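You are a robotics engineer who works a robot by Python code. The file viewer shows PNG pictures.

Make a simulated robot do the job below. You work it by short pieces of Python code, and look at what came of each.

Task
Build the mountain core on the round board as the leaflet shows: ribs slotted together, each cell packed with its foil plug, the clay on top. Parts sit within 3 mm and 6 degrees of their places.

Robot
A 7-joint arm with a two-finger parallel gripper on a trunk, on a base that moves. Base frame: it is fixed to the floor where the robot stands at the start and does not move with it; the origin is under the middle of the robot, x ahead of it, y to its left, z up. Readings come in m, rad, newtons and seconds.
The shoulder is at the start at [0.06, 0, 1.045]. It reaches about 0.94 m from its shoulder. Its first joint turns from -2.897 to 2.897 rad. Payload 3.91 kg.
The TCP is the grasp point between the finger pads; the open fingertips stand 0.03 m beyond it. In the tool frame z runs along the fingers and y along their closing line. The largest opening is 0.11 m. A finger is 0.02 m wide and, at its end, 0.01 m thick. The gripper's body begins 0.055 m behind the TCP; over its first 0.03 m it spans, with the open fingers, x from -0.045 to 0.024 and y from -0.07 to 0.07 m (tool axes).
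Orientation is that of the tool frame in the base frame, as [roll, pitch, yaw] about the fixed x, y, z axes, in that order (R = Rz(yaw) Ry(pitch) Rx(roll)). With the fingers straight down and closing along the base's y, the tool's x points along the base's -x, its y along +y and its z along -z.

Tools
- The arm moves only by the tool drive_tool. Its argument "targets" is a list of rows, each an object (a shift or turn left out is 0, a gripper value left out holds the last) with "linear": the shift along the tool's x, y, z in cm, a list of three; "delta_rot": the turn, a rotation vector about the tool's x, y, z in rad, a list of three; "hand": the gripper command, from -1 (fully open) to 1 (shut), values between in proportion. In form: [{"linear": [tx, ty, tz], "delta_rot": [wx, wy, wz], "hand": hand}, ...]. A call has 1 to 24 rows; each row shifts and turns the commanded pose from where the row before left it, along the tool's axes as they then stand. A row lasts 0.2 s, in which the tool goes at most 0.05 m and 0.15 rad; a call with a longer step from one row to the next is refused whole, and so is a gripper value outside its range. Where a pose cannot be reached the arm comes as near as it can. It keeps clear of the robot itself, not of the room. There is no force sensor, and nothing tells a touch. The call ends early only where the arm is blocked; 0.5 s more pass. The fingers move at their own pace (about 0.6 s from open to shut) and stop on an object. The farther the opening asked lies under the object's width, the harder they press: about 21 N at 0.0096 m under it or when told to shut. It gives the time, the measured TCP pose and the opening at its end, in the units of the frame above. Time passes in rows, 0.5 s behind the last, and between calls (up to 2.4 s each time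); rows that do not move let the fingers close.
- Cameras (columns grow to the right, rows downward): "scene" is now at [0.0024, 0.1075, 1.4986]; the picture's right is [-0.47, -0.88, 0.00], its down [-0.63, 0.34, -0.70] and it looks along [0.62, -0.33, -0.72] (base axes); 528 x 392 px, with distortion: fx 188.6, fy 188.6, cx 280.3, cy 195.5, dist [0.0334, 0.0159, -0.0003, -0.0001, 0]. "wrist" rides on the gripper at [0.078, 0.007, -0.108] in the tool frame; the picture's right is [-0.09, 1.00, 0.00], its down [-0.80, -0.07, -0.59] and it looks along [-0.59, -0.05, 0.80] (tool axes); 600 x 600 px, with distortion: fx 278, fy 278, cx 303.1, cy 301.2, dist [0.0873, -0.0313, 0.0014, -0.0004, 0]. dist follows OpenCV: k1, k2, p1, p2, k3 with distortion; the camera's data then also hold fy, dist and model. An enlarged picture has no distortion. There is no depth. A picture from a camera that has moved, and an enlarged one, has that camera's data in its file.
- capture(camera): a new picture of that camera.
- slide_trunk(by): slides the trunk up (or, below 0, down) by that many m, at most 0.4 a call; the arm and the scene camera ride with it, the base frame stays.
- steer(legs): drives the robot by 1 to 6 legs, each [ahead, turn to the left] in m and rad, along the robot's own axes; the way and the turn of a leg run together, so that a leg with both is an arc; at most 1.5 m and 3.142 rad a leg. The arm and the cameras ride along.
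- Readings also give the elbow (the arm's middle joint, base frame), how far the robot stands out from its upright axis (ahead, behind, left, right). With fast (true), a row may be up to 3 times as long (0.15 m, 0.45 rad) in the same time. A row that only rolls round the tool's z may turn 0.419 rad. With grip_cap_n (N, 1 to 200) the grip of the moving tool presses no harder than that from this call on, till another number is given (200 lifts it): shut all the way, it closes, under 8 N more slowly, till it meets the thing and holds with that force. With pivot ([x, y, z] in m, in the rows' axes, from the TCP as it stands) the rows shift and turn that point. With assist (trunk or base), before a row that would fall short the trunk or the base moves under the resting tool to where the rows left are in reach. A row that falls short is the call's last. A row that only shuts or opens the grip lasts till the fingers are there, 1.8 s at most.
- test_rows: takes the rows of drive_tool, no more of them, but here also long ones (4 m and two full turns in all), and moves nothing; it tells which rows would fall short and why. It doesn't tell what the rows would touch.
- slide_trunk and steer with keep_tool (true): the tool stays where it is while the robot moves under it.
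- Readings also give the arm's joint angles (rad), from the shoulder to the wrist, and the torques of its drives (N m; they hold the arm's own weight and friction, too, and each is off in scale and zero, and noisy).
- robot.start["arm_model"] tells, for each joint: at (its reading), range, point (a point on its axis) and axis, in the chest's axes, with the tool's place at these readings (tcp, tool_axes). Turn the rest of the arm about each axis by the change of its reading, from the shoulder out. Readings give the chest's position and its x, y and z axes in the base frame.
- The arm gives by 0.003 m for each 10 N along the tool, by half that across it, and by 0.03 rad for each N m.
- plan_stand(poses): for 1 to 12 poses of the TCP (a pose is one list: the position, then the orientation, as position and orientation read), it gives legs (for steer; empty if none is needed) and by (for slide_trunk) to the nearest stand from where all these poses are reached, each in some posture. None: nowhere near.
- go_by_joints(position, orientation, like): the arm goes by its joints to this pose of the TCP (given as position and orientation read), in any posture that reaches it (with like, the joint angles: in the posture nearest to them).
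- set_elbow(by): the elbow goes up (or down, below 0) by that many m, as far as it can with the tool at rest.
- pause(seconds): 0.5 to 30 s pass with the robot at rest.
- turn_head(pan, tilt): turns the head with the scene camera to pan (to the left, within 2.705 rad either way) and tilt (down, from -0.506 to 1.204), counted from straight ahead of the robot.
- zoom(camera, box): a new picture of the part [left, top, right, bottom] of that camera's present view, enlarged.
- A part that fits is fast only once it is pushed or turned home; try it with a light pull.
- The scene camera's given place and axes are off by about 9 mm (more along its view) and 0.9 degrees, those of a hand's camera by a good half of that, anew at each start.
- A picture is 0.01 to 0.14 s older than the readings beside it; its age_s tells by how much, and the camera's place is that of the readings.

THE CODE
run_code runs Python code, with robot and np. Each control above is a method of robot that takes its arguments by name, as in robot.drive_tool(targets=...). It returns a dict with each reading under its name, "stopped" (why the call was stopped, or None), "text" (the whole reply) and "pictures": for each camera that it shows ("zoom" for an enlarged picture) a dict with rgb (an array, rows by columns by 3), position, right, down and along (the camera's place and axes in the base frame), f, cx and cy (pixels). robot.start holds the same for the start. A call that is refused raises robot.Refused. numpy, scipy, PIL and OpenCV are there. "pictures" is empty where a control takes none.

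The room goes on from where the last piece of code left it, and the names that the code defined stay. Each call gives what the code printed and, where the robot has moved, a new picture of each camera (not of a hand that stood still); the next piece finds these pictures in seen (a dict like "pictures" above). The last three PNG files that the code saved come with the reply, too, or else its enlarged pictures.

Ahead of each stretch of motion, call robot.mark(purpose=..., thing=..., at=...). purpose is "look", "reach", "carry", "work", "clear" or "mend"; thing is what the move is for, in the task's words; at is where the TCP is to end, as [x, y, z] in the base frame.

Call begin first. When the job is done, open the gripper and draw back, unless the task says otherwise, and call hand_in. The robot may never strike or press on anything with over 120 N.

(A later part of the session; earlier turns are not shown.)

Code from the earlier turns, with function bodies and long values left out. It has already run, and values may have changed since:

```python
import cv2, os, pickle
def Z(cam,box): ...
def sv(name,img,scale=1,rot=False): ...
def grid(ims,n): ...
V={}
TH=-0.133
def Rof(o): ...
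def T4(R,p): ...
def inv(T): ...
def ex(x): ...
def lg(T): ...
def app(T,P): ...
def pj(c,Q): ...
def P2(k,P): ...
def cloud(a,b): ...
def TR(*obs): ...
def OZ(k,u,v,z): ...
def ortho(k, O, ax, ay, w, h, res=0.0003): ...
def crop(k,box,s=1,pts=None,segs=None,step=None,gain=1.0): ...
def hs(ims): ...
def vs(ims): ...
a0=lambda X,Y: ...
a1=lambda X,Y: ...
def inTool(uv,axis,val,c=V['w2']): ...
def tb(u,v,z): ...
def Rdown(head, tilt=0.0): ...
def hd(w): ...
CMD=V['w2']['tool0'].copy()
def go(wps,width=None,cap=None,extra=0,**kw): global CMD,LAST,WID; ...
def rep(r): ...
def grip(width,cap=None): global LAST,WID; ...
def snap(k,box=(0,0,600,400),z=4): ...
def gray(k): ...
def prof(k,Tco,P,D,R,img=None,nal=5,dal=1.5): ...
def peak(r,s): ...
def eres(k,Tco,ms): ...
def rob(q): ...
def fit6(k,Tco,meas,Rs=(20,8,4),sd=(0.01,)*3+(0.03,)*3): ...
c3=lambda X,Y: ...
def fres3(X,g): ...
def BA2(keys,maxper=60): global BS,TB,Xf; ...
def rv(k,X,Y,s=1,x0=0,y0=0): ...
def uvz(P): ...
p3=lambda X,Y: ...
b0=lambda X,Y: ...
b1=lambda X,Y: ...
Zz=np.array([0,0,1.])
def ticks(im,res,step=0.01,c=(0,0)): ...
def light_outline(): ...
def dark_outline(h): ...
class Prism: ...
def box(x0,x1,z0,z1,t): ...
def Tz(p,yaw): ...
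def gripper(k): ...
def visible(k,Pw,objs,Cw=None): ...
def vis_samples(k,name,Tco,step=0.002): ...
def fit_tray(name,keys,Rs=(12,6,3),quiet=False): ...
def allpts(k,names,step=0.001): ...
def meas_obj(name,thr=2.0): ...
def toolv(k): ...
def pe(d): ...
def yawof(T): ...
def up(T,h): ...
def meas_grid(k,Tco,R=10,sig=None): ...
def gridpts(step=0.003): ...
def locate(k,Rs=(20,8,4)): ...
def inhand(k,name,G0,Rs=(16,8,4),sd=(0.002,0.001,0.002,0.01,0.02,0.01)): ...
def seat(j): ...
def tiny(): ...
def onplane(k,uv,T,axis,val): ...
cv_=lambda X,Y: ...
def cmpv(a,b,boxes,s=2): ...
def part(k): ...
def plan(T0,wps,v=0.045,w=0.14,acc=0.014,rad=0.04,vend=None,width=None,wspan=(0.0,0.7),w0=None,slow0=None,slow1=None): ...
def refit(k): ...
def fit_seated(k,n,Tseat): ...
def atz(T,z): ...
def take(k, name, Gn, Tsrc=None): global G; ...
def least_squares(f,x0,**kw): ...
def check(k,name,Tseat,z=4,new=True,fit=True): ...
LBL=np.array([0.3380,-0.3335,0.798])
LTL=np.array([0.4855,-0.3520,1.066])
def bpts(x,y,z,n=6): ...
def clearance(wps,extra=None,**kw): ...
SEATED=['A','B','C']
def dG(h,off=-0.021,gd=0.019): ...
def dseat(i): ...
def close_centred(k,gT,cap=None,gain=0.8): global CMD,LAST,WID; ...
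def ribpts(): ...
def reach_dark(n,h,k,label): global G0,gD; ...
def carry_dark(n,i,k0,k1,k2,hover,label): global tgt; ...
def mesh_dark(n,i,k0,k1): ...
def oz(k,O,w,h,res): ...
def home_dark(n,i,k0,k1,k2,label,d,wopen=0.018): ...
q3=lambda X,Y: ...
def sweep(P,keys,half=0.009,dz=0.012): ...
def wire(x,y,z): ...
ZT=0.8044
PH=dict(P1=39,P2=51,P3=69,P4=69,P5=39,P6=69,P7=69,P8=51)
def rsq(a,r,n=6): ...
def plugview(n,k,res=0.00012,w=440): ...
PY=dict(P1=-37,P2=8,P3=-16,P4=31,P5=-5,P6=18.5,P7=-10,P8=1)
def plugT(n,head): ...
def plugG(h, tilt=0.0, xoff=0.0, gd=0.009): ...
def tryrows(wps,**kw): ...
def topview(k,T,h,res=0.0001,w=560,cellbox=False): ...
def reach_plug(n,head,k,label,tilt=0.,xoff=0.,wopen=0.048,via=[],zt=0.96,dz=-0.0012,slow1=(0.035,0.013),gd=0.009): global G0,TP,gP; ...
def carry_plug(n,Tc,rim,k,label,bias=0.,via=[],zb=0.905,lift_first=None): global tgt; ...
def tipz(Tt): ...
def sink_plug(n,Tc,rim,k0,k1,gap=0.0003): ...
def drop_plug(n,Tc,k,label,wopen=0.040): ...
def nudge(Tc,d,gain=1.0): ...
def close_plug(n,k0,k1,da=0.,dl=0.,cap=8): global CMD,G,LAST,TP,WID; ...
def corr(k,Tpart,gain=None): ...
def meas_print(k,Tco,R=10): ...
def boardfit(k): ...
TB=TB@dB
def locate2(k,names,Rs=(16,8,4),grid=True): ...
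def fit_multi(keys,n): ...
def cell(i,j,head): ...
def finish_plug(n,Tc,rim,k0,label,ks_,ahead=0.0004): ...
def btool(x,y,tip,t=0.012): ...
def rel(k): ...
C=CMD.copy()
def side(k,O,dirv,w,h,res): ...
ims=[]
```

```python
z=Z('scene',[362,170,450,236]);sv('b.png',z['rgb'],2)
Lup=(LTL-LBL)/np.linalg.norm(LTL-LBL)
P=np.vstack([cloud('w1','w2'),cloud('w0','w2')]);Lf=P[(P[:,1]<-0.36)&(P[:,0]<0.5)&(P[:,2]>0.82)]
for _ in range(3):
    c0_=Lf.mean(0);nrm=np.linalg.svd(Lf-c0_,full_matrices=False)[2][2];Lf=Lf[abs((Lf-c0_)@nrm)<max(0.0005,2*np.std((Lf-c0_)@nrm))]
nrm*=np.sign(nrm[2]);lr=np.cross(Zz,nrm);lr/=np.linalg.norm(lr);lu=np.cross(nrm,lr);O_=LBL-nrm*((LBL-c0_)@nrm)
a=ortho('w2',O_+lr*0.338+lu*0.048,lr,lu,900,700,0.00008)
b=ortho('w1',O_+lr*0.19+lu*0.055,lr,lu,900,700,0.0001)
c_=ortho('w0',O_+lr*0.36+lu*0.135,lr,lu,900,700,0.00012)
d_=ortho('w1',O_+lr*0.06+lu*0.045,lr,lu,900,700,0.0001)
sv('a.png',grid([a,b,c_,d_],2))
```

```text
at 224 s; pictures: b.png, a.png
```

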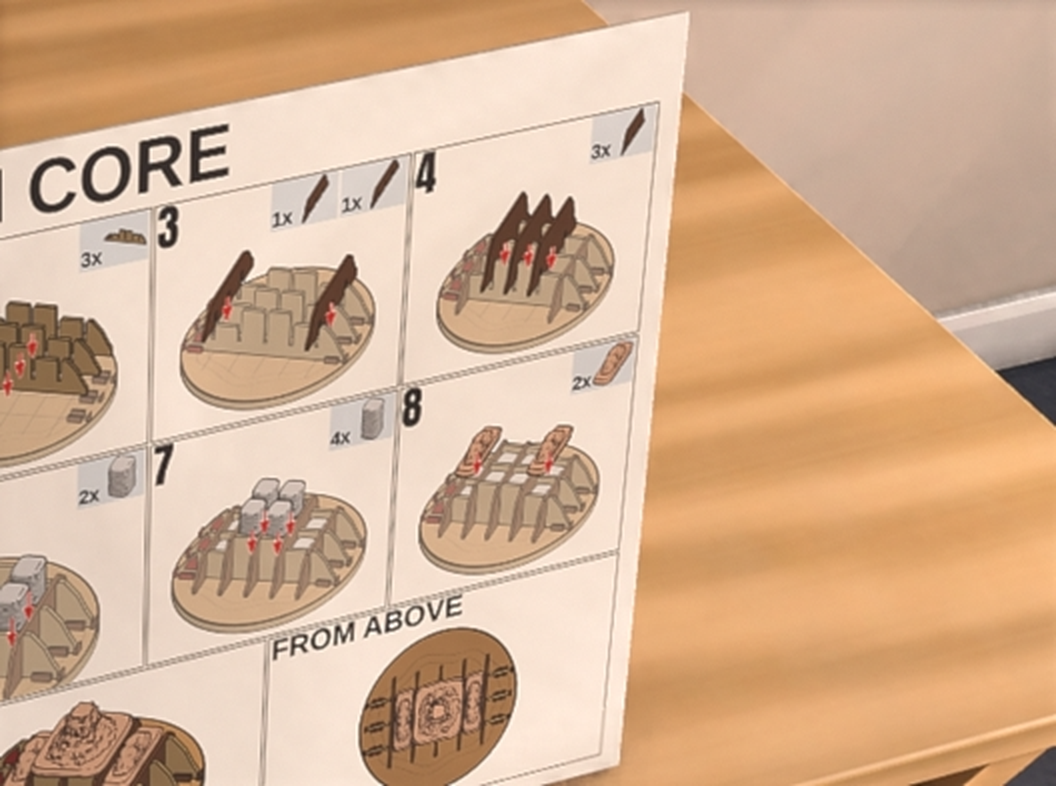

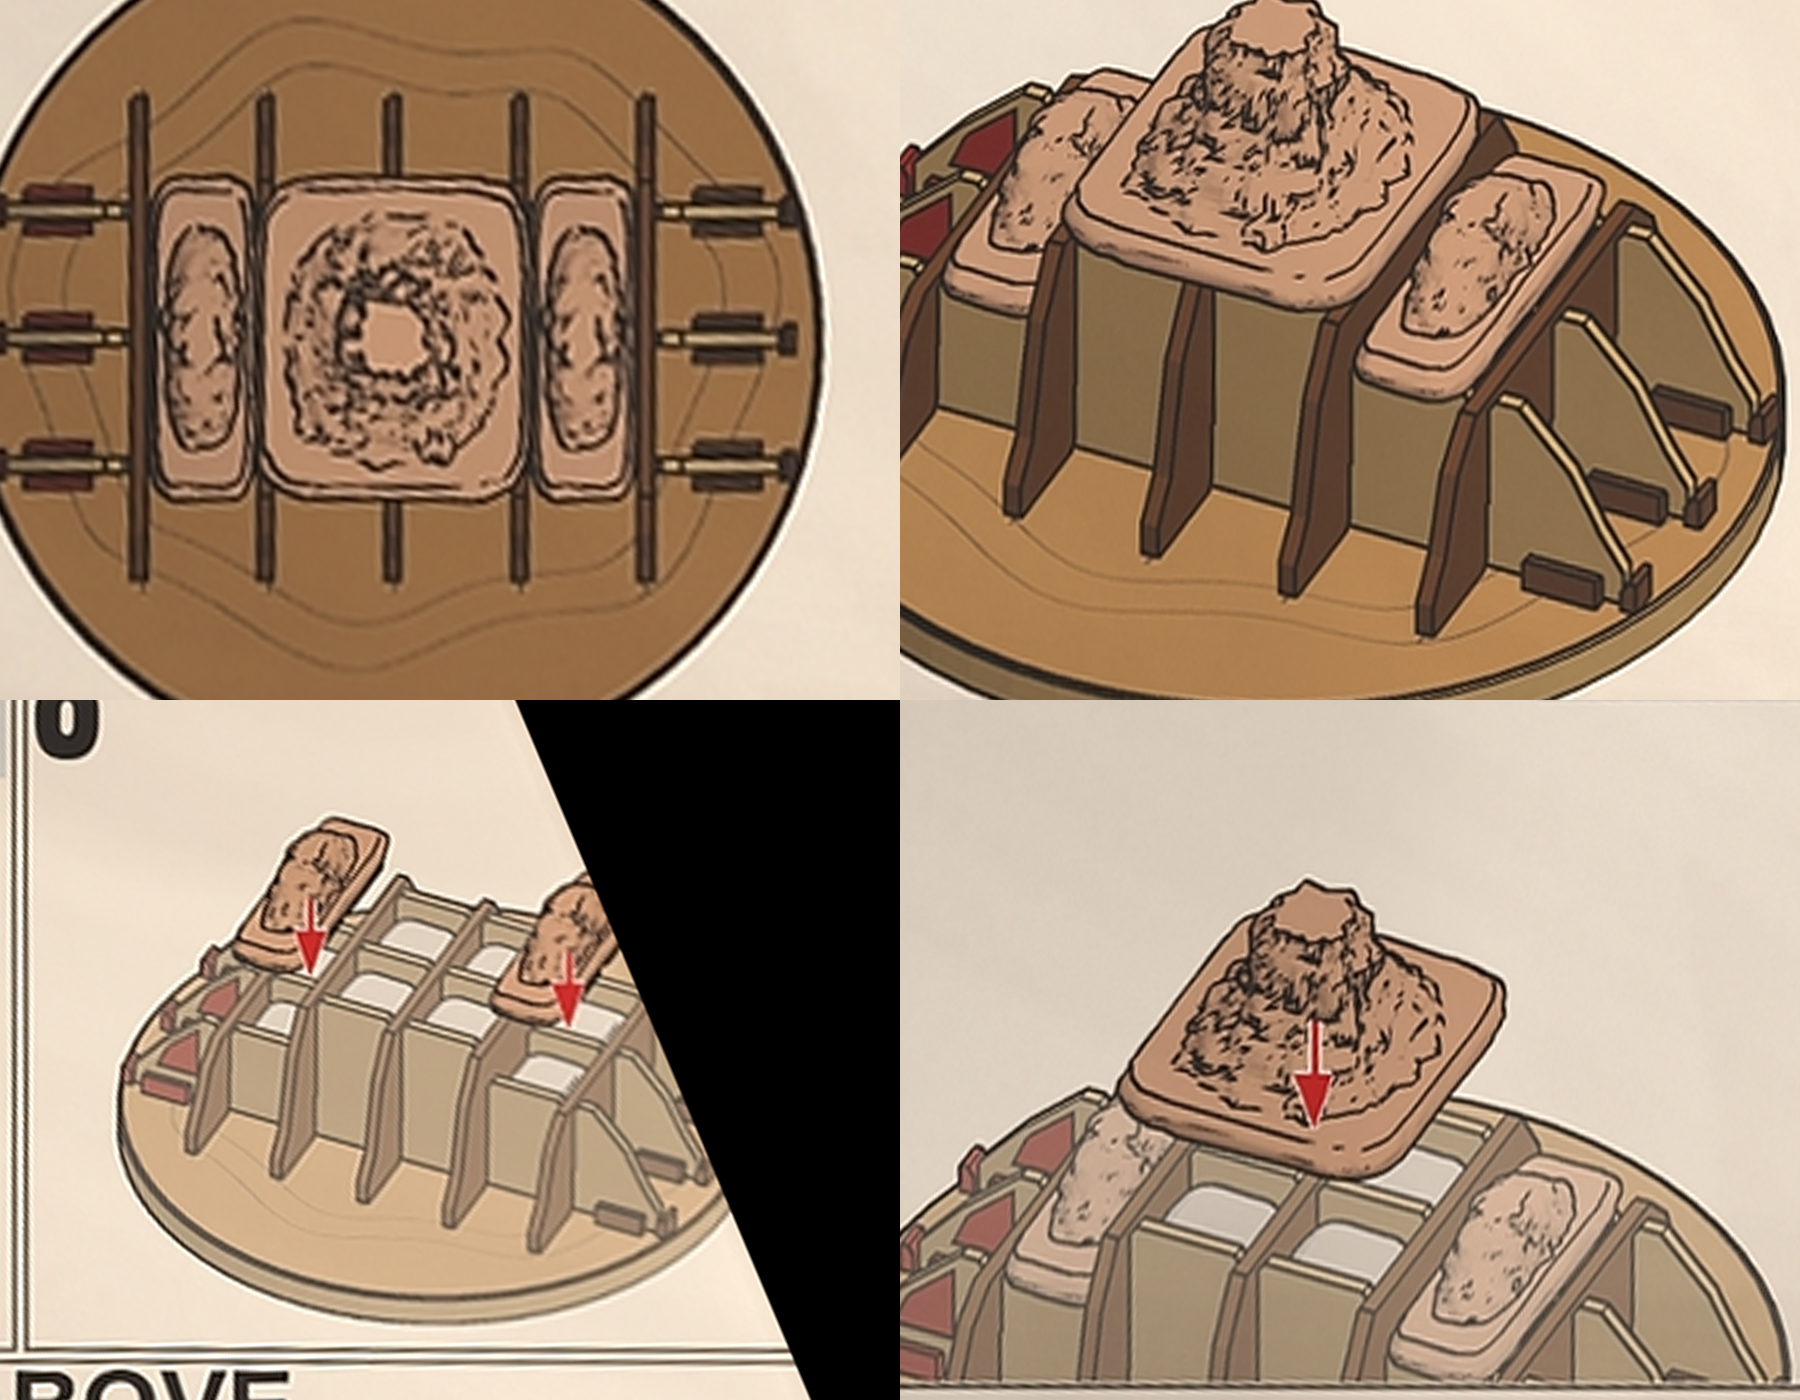

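```python
PBX={n:(box(-0.02,0.02,0,PH[n]/1000+0.002,0.04),plugT(n,PY[n])) for n in PH}
gone=dict(P1=54,P5=61,P8=67,P2=73,P6=79,P4=85,P3=91,P7=97)
def greenmask(k):
    c=V[k]
    if 'gm' not in c:
        im=cv2.GaussianBlur(c['rgb'],(0,0),1).astype(float);c['gm']=((im[...,1]>1.12*im[...,0])&(im[...,1]>1.12*im[...,2])&(im[...,1]>18)).astype(np.uint8)
    return c['gm']
def carve(T,keys,xr,yr,zr,res=0.0007,votes=1,margin=0.0005):
    xs=np.arange(-xr,xr,res);ys=np.arange(-yr,yr,res);zs=np.arange(res/2,zr,res)
    Pm=np.stack(np.meshgrid(xs,ys,zs,indexing='ij'),-1).reshape(-1,3);Pw=app(T,Pm);cnt=np.zeros(len(Pw),int)
    for k in keys:
        c=V[k];Q=app(inv(c['T']),Pw);uv=np.round(pj(c,Q)).astype(int);r_=max(1,int(margin*c['f']/Q[:,2].mean()))
        gm=cv2.erode(greenmask(k),cv2.getStructuringElement(cv2.MORPH_ELLIPSE,(2*r_+1,2*r_+1)));H,W=gm.shape
        for n,(m,Tp) in PBX.items():
            if k[0]=='s' or int(k[1:])<gone[n]:
                q=app(inv(c['T'])@Tp,bpts((-0.02,0.02),(-0.02,0.02),(0,PH[n]/1000+0.002),2))
                if q[:,2].min()>0.01: cv2.fillConvexPoly(gm,cv2.convexHull(np.clip(pj(c,q),-3e4,3e4).astype(np.int32)),0)
        ok=(uv[:,0]>=0)&(uv[:,0]<W)&(uv[:,1]>=0)&(uv[:,1]<H)&(Q[:,2]>0.02)
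        cnt[ok]+=gm[uv[ok,1],uv[ok,0]]
    return xs,ys,zs,(cnt<votes).reshape(len(xs),len(ys),len(zs))
def showhull(H,res=0.0007,s=4):
    xs,ys,zs,o=H;hm=np.where(o.any(2),(o*zs).max(2),0)
    a=cv2.applyColorMap((hm/zs[-1]*255).astype(np.uint8)[::-1,::-1],cv2.COLORMAP_TURBO)[...,::-1]
    out=[ticks(cv2.resize(np.ascontiguousarray(a),None,fx=s,fy=s,interpolation=cv2.INTER_NEAREST),res/s)]
    for sl in (o[len(xs)//2-3:len(xs)//2+16].any(0)[::-1].T[::-1],o[:,len(ys)//2-3:len(ys)//2+4].any(1).T[::-1]):
        im=cv2.resize(np.dstack([sl*200]*3).astype(np.uint8),None,fx=s,fy=s,interpolation=cv2.INTER_NEAREST);out.append(ticks(im,res/s,c=(0,zs[-1]/2)))
    return hs([out[0],vs(out[1:])])
KT={'K1':Tz(tb(0.575+0.007,0.118+0.0145,ZT),TH+np.radians(30)),'K2':Tz(tb(0.835+0.002,0.03,ZT),TH+np.radians(53)),'K3':Tz(tb(0.672-0.001,-0.05+0.0005,ZT),TH+np.radians(111))}
H1=carve(KT['K1'],['w65','w17','w95','w40','w46','w77','w83','w3','w2','s0','s1','s3','w34'],0.06,0.028,0.045)
H2=carve(KT['K2'],['w52','w3','w58','w59','w71','w77','w83','w89','w73','s0','s1','s3','w4'],0.06,0.028,0.045)
H3=carve(KT['K3'],['w3','w4','w12','w17','w77','w58','w59','w65','w73','w24','w48','s0','s1','s3','w52','w83'],0.06,0.05,0.08)
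sv('a.png',vs([hs([showhull(H1),showhull(H2)]),showhull(H3)]))
```

```text
at 224 s; pictures: none, as the robot has not moved
```

```python
print([n for n in ('V','TB','carve','H1','H2','H3','CMD') if n in globals()])
import os,resource
print(resource.getrusage(resource.RUSAGE_SELF).ru_maxrss/1e6, [(f,os.path.getsize(f)) for f in os.listdir('.') if f.endswith('png')])
```

```text
['V', 'TB', 'carve', 'H1', 'H2', 'H3', 'CMD']
2.053732 [('a.png', 117903), ('c.png', 1515724), ('s.png', 938573), ('w.png', 1183563), ('b.png', 741606)]
at 224 s; pictures: none, as the robot has not moved
```

```python
im=vs([hs([showhull(H1),showhull(H2)]),showhull(H3)]);print(im.shape,im.dtype)
sv('hull1.png',im)
```

```text
(1600, 2016, 3) uint8
at 224 s; pictures: none, as the robot has not moved
```

```python
sv('hull2.png',im,0.9)
```

```text
at 224 s; pictures: hull2.png
```

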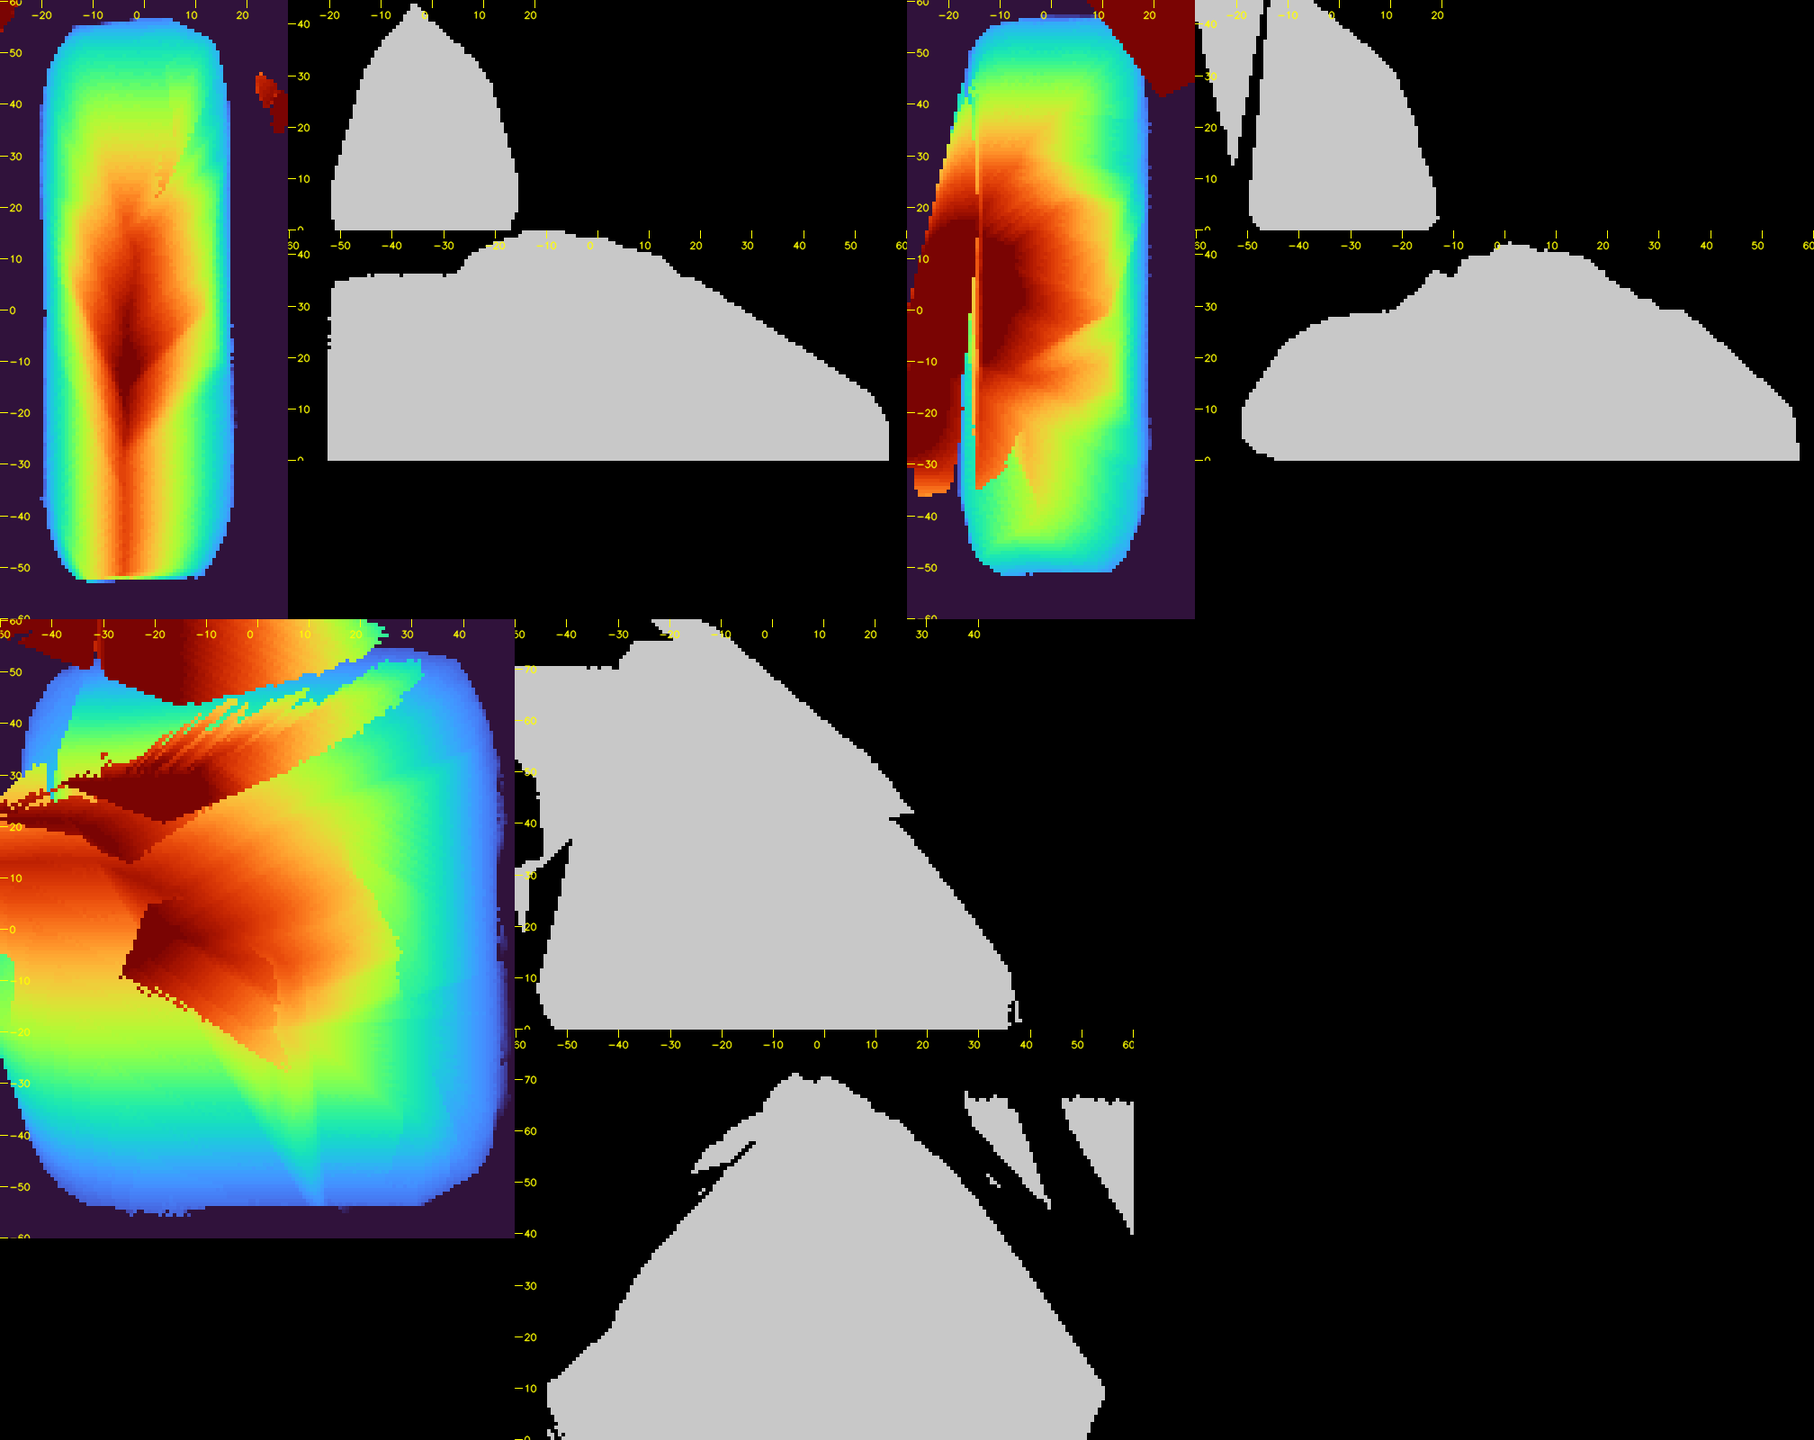

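```python
def vview(k,P,w=600,h=420,res=0.0002):
    # upright virtual view centred on P
    C=V[k]['T'][:3,3];d=P-C;d/=np.linalg.norm(d);r_=np.cross(d,Zz);r_/=np.linalg.norm(r_);u_=np.cross(r_,d)
    im=ticks(ortho(k,P,r_,u_,w,h,res),res);cv2.putText(im,'%s el %d'%(k,np.degrees(np.arcsin(-d[2]))),(w-140,h-10),0,0.55,(255,255,255),1);return im
a=[vview(k,app(KT[n],[0,0,0.018])) for n,k in [('K2','w89'),('K2','w73'),('K2','w83'),('K2','w77'),('K1','w95'),('K1','w46')]]
b=[vview(k,app(KT['K3'],[0,0,0.032]),600,520,0.00022) for k in ('w17','w12','w65')]
sv('a.png',(255*(vs([grid(a,3),hs(b)])/255.)**1.2).astype(np.uint8))
```

```text
at 224 s; pictures: a.png
```

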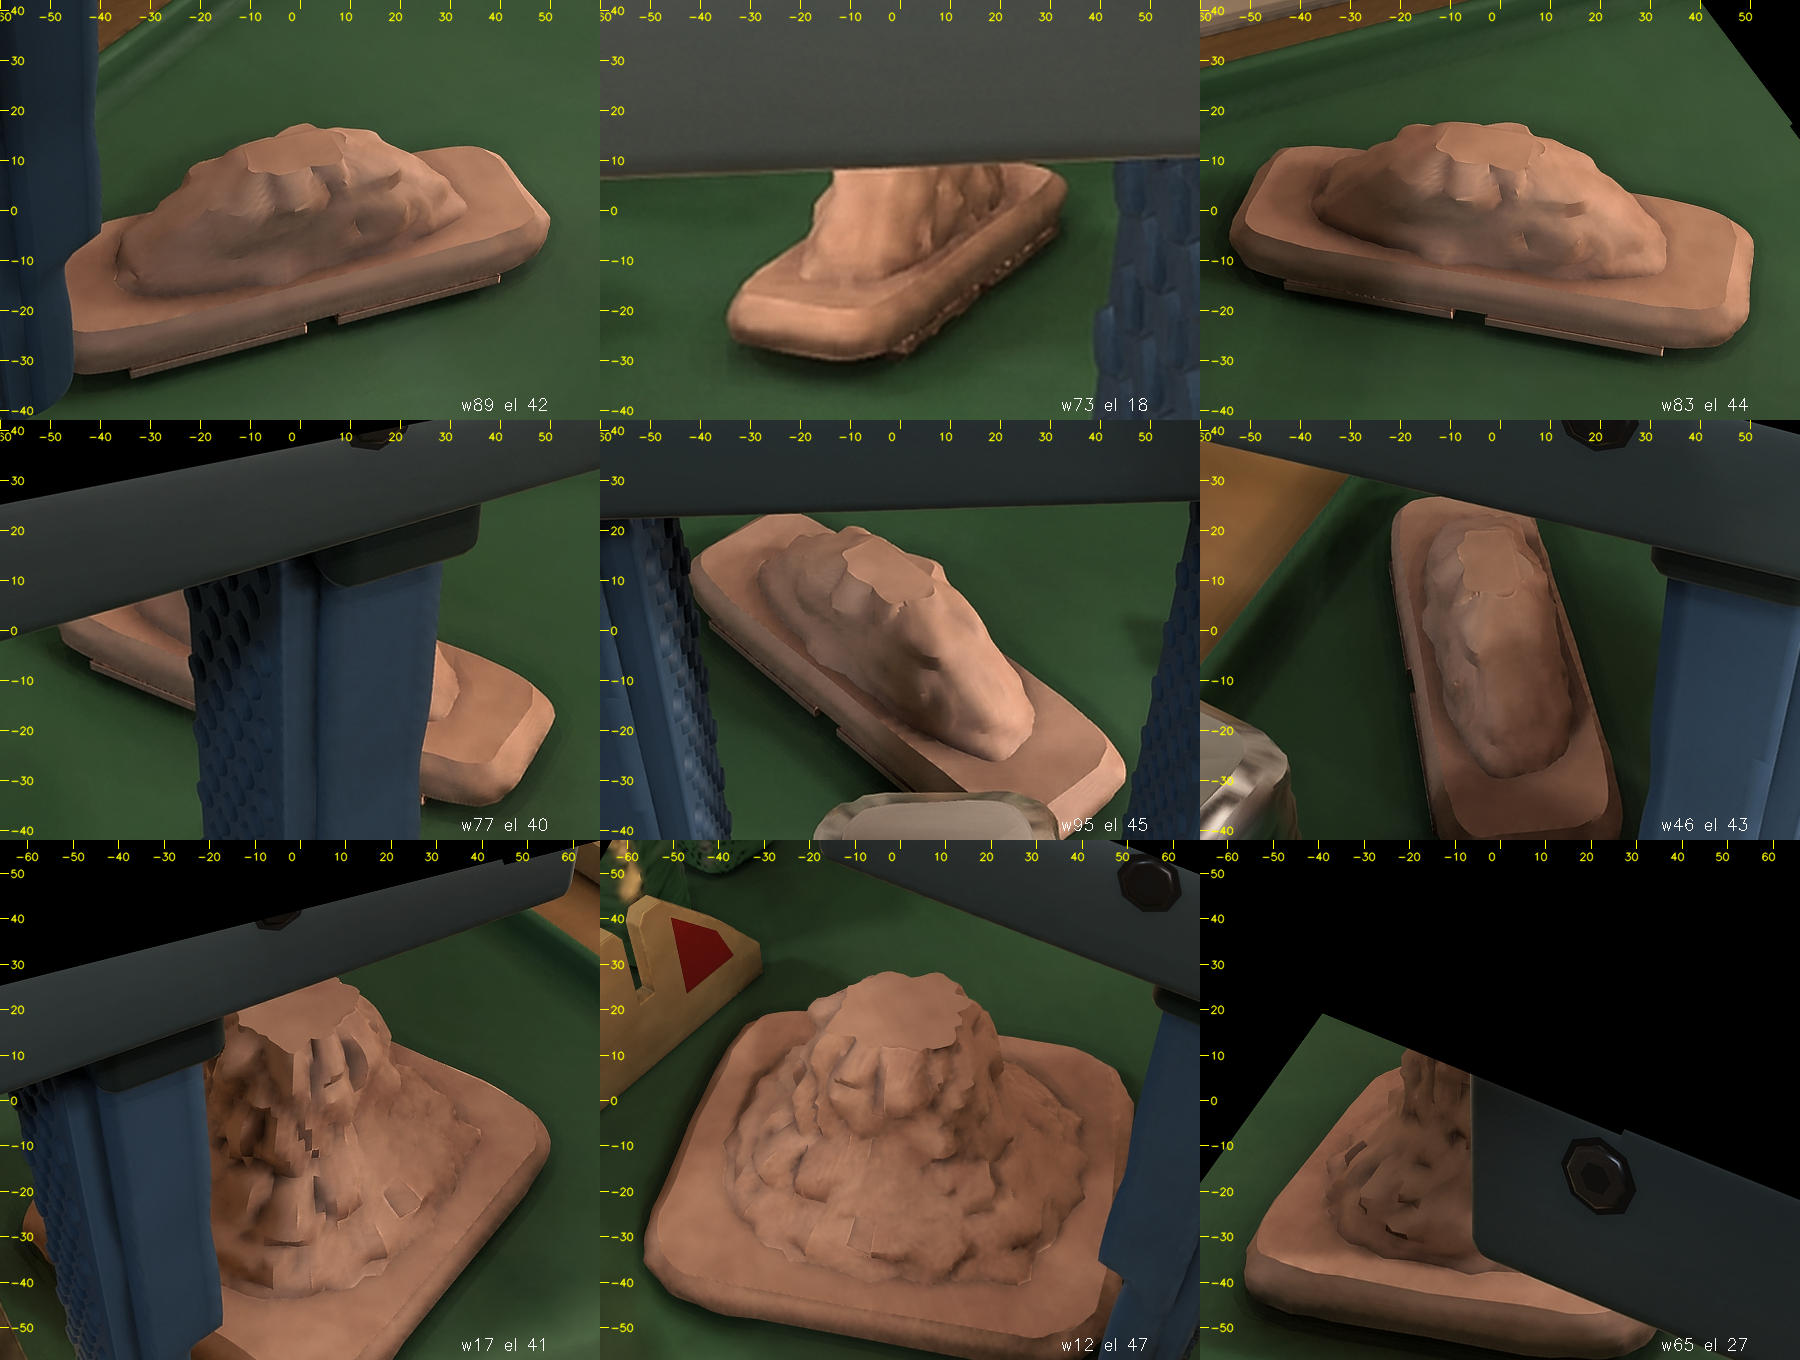

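```python
def vray(k,P,X,Y,w=600,h=420,res=0.0002):
    C=V[k]['T'][:3,3];d=P-C;d/=np.linalg.norm(d);r_=np.cross(d,Zz);r_/=np.linalg.norm(r_);u_=np.cross(r_,d)
    uv=P2(k,P+r_*(X-w/2)*res-u_*(Y-h/2)*res)[0];return (k,uv[0],uv[1])
Pk=app(KT['K2'],[0,0,0.018])
for nm,a,b in [('peg1 end',(131,378),(85,288)),('peg1 gap',(306,333),(253,317)),('peg2 gap',(339,324),(286,324)),('peg2 end',(499,283),(462,355))]:
    P,e=TR(vray('w89',Pk,*a),vray('w83',Pk,*b));print(nm,np.round(app(inv(KT['K2']),P)*1000,1),e)
def kview(k,T,z,w=1300,h=520,res=0.0001): return ticks(ortho(k,app(T,[0,0,z]),T[:3,0],T[:3,1],w,h,res),res,0.005)
sv('a.png',vs([kview('w52',KT['K2'],0.009),kview('w89',KT['K2'],0.009),kview('w17',KT['K1'],0.009)]))
for k,n in [('w52','K2'),('w89','K2'),('w17','K1'),('w65','K1')]: print(k,np.round(app(inv(KT[n]),V[k]['T'][:3,3])*1000))
```

```text
peg1 end [40.5 18.5  3.9] [0.5, 0.5]
peg1 gap [ 5.5 18.3  3.6] [0.7, 0.7]
peg2 gap [-1.4 18.6  3.8] [0.5, 0.5]
peg2 end [-36.3  18.8   3.8] [0.7, 0.7]
w52 [-64.   1. 163.]
w89 [ 60. 168. 179.]
w17 [-99. -48. 189.]
w65 [-51.  82. 180.]
at 224 s; pictures: a.png
```

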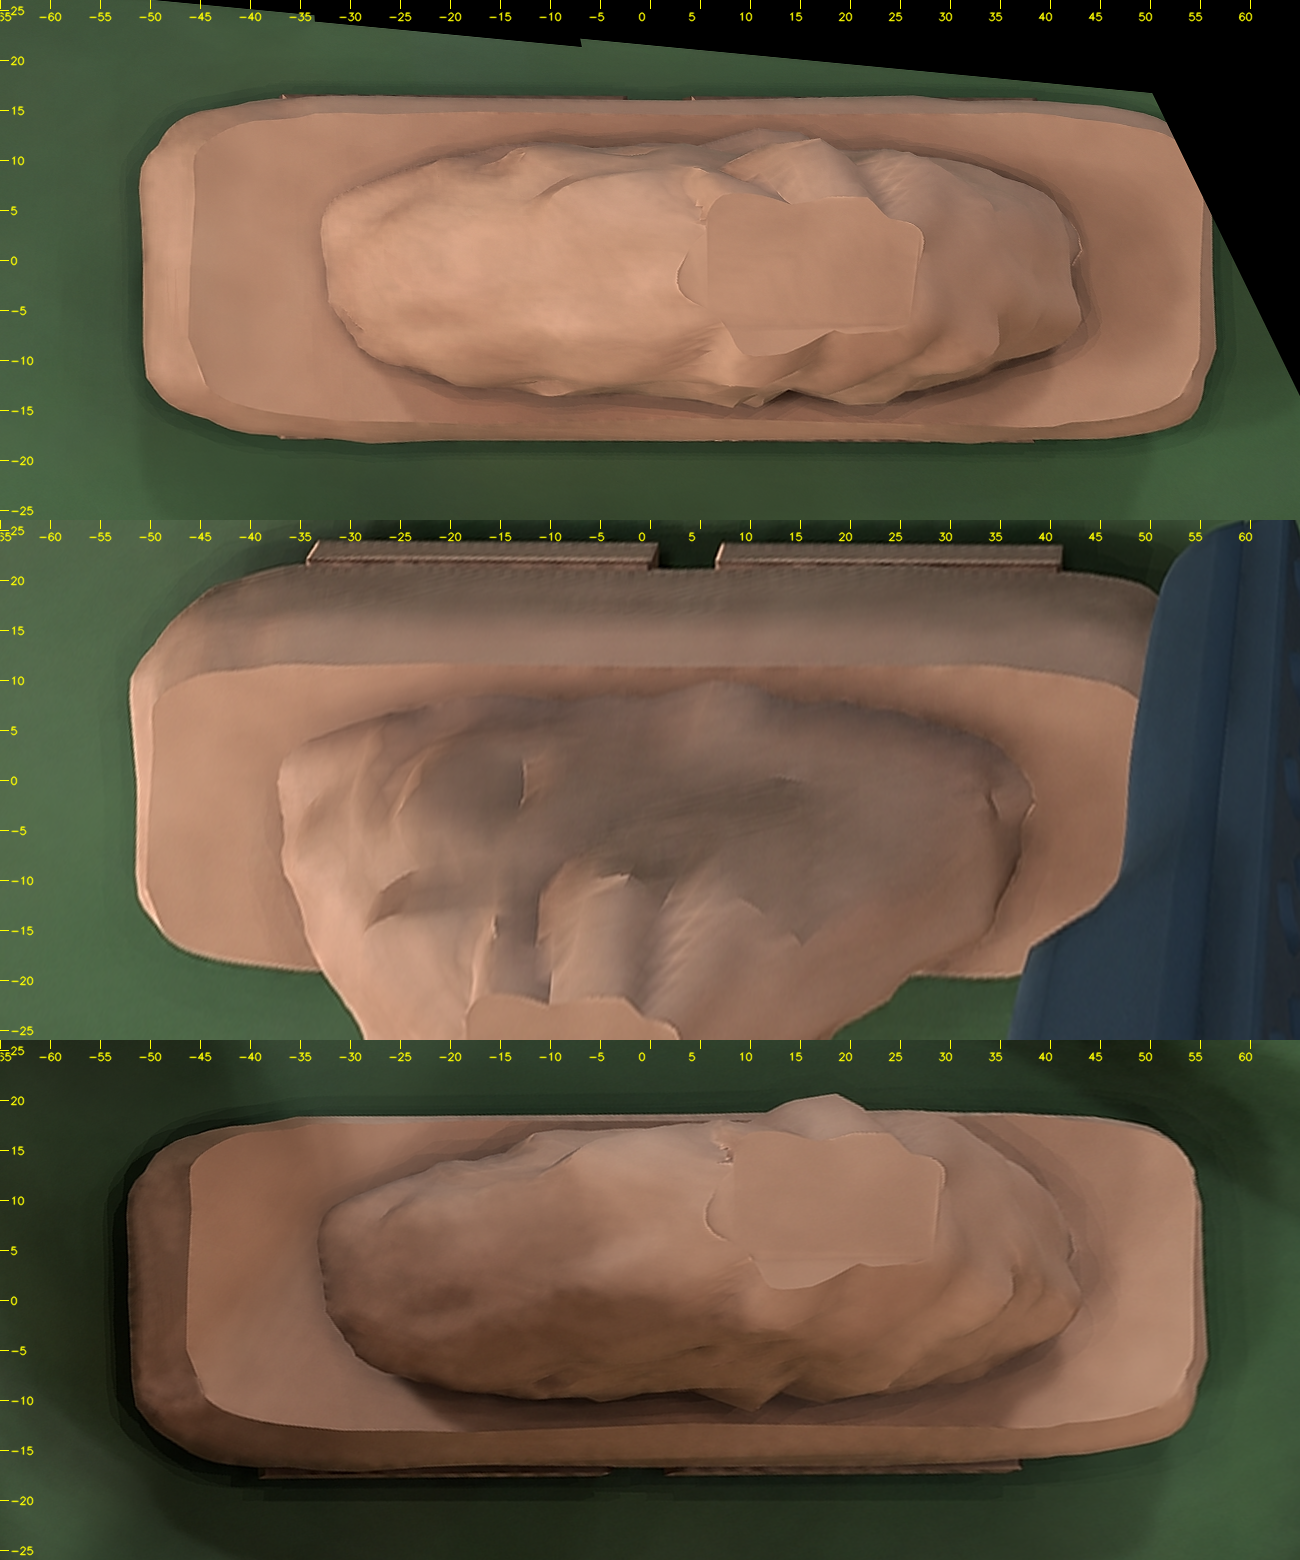

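```python
KT['K2']=KT['K2']@ex(np.array([0.0022,0,0,0,0,-0.002]))
KT['K1']=KT['K1']@ex(np.array([0.0016,0.001,0,0,0,0.005]))
def ridgeG(tip=0.005): return inv(T4(Rdown(-np.pi/2),[0,0,tip+0.030]))
G0=ridgeG();gK=KT['K2']@inv(G0)
robot.mark(purpose='clear',thing='second tall foil plug',at=list(btool(0.0,-0.045,0.115,0)[:3,3]))
C=CMD.copy();C[:3,3]-=TB[:3,1]*0.005
r=go([C,atz(C,0.945),atz(btool(0.005,-0.045,0.115,0),0.962)],rad=[0.002,0.012],v=0.025,acc=0.01,slow0=(0.005,0.005))
snap('w104',z=5);locate2('w104',[n for n in SEATED if n!='C'])
for n in SEATED: fit_multi(['w104'],n)
locate2('w104',SEATED,Rs=(6,3))
def cell0(i,j): return TB@Tz([i*0.021,j*0.021,0],np.pi/2)
sv('a.png',topview('w104',cell0(1,-1),69))
```

```text
t 225.7 uvz [ 0.7048 -0.3591  0.9653] err(tool) mm [ 0.4  0.4 -3.3] mrad [ 1.6 -1.   3.3] w 0.0002 elbow [ 0.458 -0.174  1.348] chest z 1.1353
  q [0.065, 0.895, -0.489, 1.41, 0.466, 0.949, -0.604] tq [-0.12, -21.61, -2.97, -5.26, 0.06, -0.03, -0.05]
w104 (1942, 2890, 3)
w104 [0.6, 0.7, 1.1, 0.6, 0.8, 0.4, 0.7, 0.2] vs reading mm [0.3  1.14 0.07] mrad [-0.9  0.7  1.7]
A along,across,up mm [ 0.74  0.66 -0.34] lean,yaw mrad [10.2  0.7]
B along,across,up mm [ 0.71  0.29 -0.38] lean,yaw mrad [1.2 1.1]
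C along,across,up mm [ 0.64  0.36 -0.31] lean,yaw mrad [-0.2  1.2]
D5 along,across,up mm [ 0.54 -0.04 -0.34] lean,yaw mrad [5.8 0.9]
D4 along,across,up mm [ 0.46 -0.93 -0.44] lean,yaw mrad [-0.6 -0.6]
D3 along,across,up mm [ 0.43 -0.62 -0.2 ] lean,yaw mrad [1.8 0.8]
D2 along,across,up mm [ 1.19 -0.49  0.02] lean,yaw mrad [2.6 4.6]
D1 along,across,up mm [ 0.9   0.15 -0.47] lean,yaw mrad [6.5 1.3]
w104 [0.7, 0.6, 0.4, 0.5, 0.4, 0.3, 0.2, 0.6, 0.2] vs reading mm [0.19 1.12 0.04] mrad [-1.2  1.3  1.6]
at 226 s; pictures: scene, wrist, a.png
```

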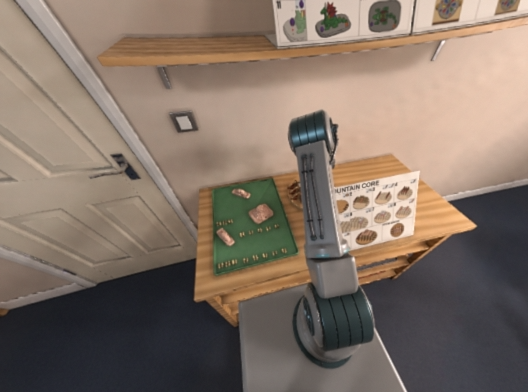

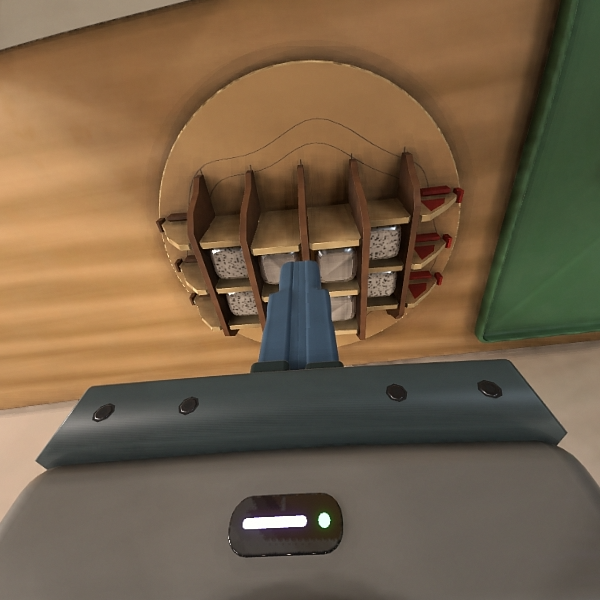

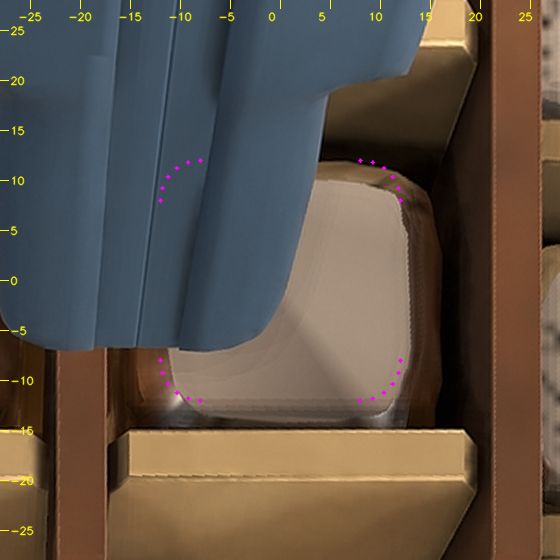

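```python
SLAB=np.array([[sx*(0.0489-0.008)+0.008*np.cos(t),sy*(0.0149-0.008)+0.008*np.sin(t)] for (sx,sy,t0) in [(1,1,0),(-1,1,1),(-1,-1,2),(1,-1,3)] for t in (t0+np.linspace(0,1,5))*np.pi/2]+[[x,s*0.0149] for x in np.arange(-0.035,0.036,0.007) for s in (-1,1)]+[[s*0.0489,y] for y in (-0.0035,0,0.0035) for s in (-1,1)])
def ridgeview(k,T,res=0.0001,w=1400,h=560):
    # seen as from the hand camera: the piece's +x to the left
    im=ticks(ortho(k,app(T,[0,0,0.014]),-T[:3,0],-T[:3,1],w,h,res),res,0.005)
    dot=lambda p,c_:cv2.circle(im,(int((w/2-p[0]/res)*16),int((h/2+p[1]/res)*16)),24,c_,-1,cv2.LINE_AA,4)
    for p in SLAB: dot(p,(255,0,255))
    Cc=app(inv(T),V[k]['T'][:3,3])
    for x in (-0.0385,-0.0035,0.0035,0.0385):
        q=np.array([x,0.0175,0.004]);dot((Cc+(q-Cc)*(0.014-Cc[2])/(q[2]-Cc[2]))[:2],(0,255,255))
    return im
wps=[atz(gK,0.955),up(gK,0.014)]
kw=dict(rad=0.04,slow1=(0.025,0.012),width=0.11,wspan=(0.05,0.6))
rows=clearance(wps,**kw);print(robot.test_rows(targets=rows)['text'])
robot.mark(purpose='reach',thing='first clay ridge',at=list(gK[:3,3]))
r=go(wps,extra=1,**kw)
snap('w105',z=5);print('tool vs grasp',pe(lg(inv(gK)@toolv('w105'))))
sv('a.png',ridgeview('w105',KT['K2']))
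```

```text
rows 16 leaflet clearance 0.061 shelf 0.178
every row is in reach
t 229.3 uvz [0.8381 0.03   0.8553] err(tool) mm [-0.9 -1.5 -1.9] mrad [1.6 0.  1.8] w 0.1098 elbow [ 0.504 -0.008  1.162] chest z 1.1344
  q [-0.407, 1.415, -0.543, 0.628, 0.581, 1.19, 0.703] tq [-0.5, -27.3, -2.47, -4.98, 0.06, -0.06, -0.02]
w105 (1942, 2890, 3)
tool vs grasp mm [ -0.68  -0.97 -15.66] mrad [1.7 0.2 1.3]
at 229 s; pictures: scene, wrist, a.png
```

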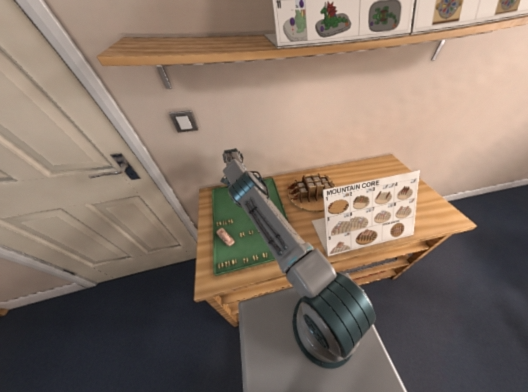

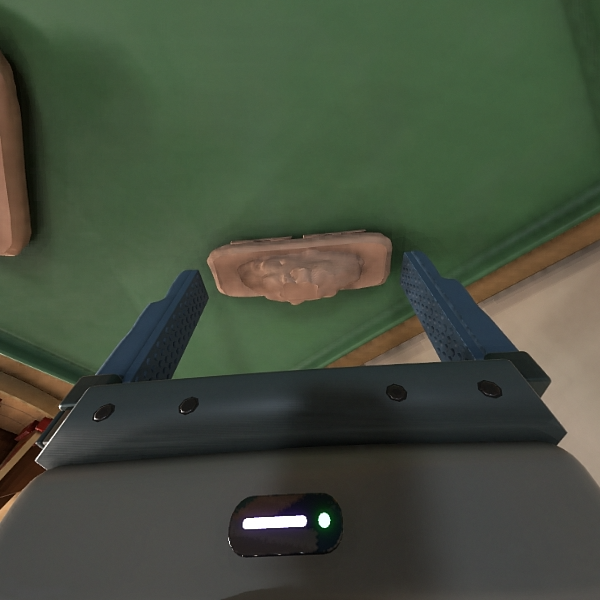

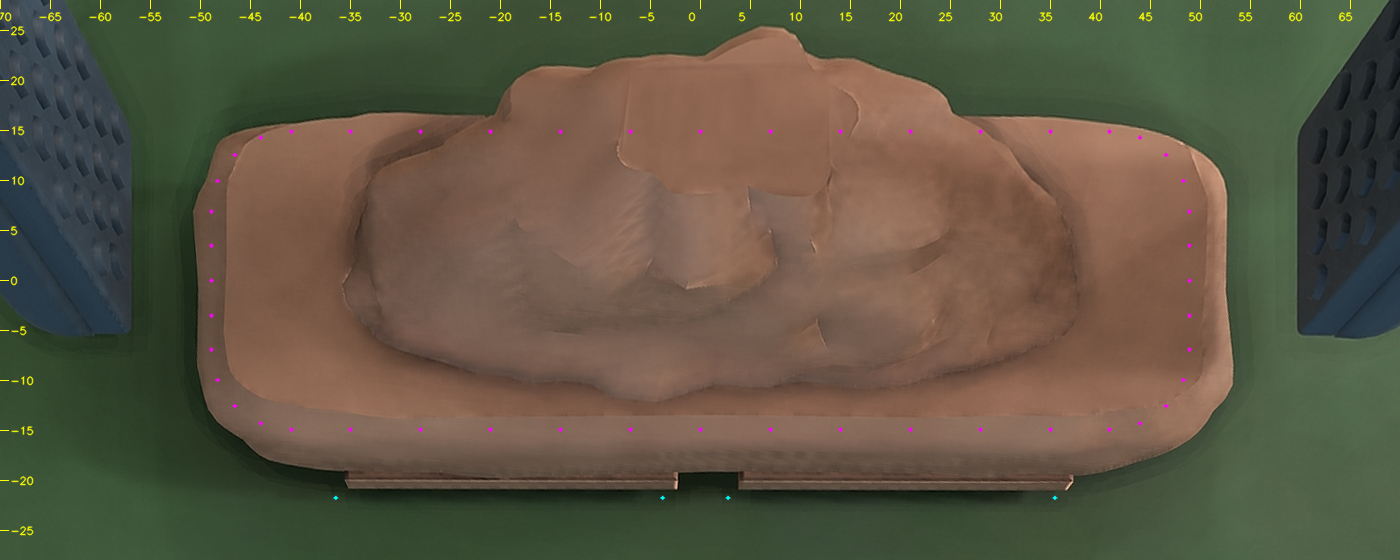

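```python
KT2_old=KT['K2'].copy()
KT['K2']=KT['K2']@ex(np.array([-0.0014,-0.0012,0,0,0,0]))
gK=KT['K2']@inv(G0)
print('tool vs gK',pe(lg(inv(gK)@toolv('w105'))), 'cmd vs gK',pe(lg(inv(gK)@CMD)))
sv('a.png',ridgeview('w105',KT['K2']),1,0)
im=V['w105']['rgb'];print(im.shape)
sv('b.png',cv2.resize(im,None,fx=0.6,fy=0.6,interpolation=cv2.INTER_AREA),1,0)
```

```text
tool vs gK mm [  0.52   0.43 -15.66] mrad [1.7 0.2 1.3] cmd vs gK mm [  1.2   1.4 -14. ] mrad [0. 0. 0.]
(1942, 2890, 3)
at 229 s; pictures: a.png, b.png
```

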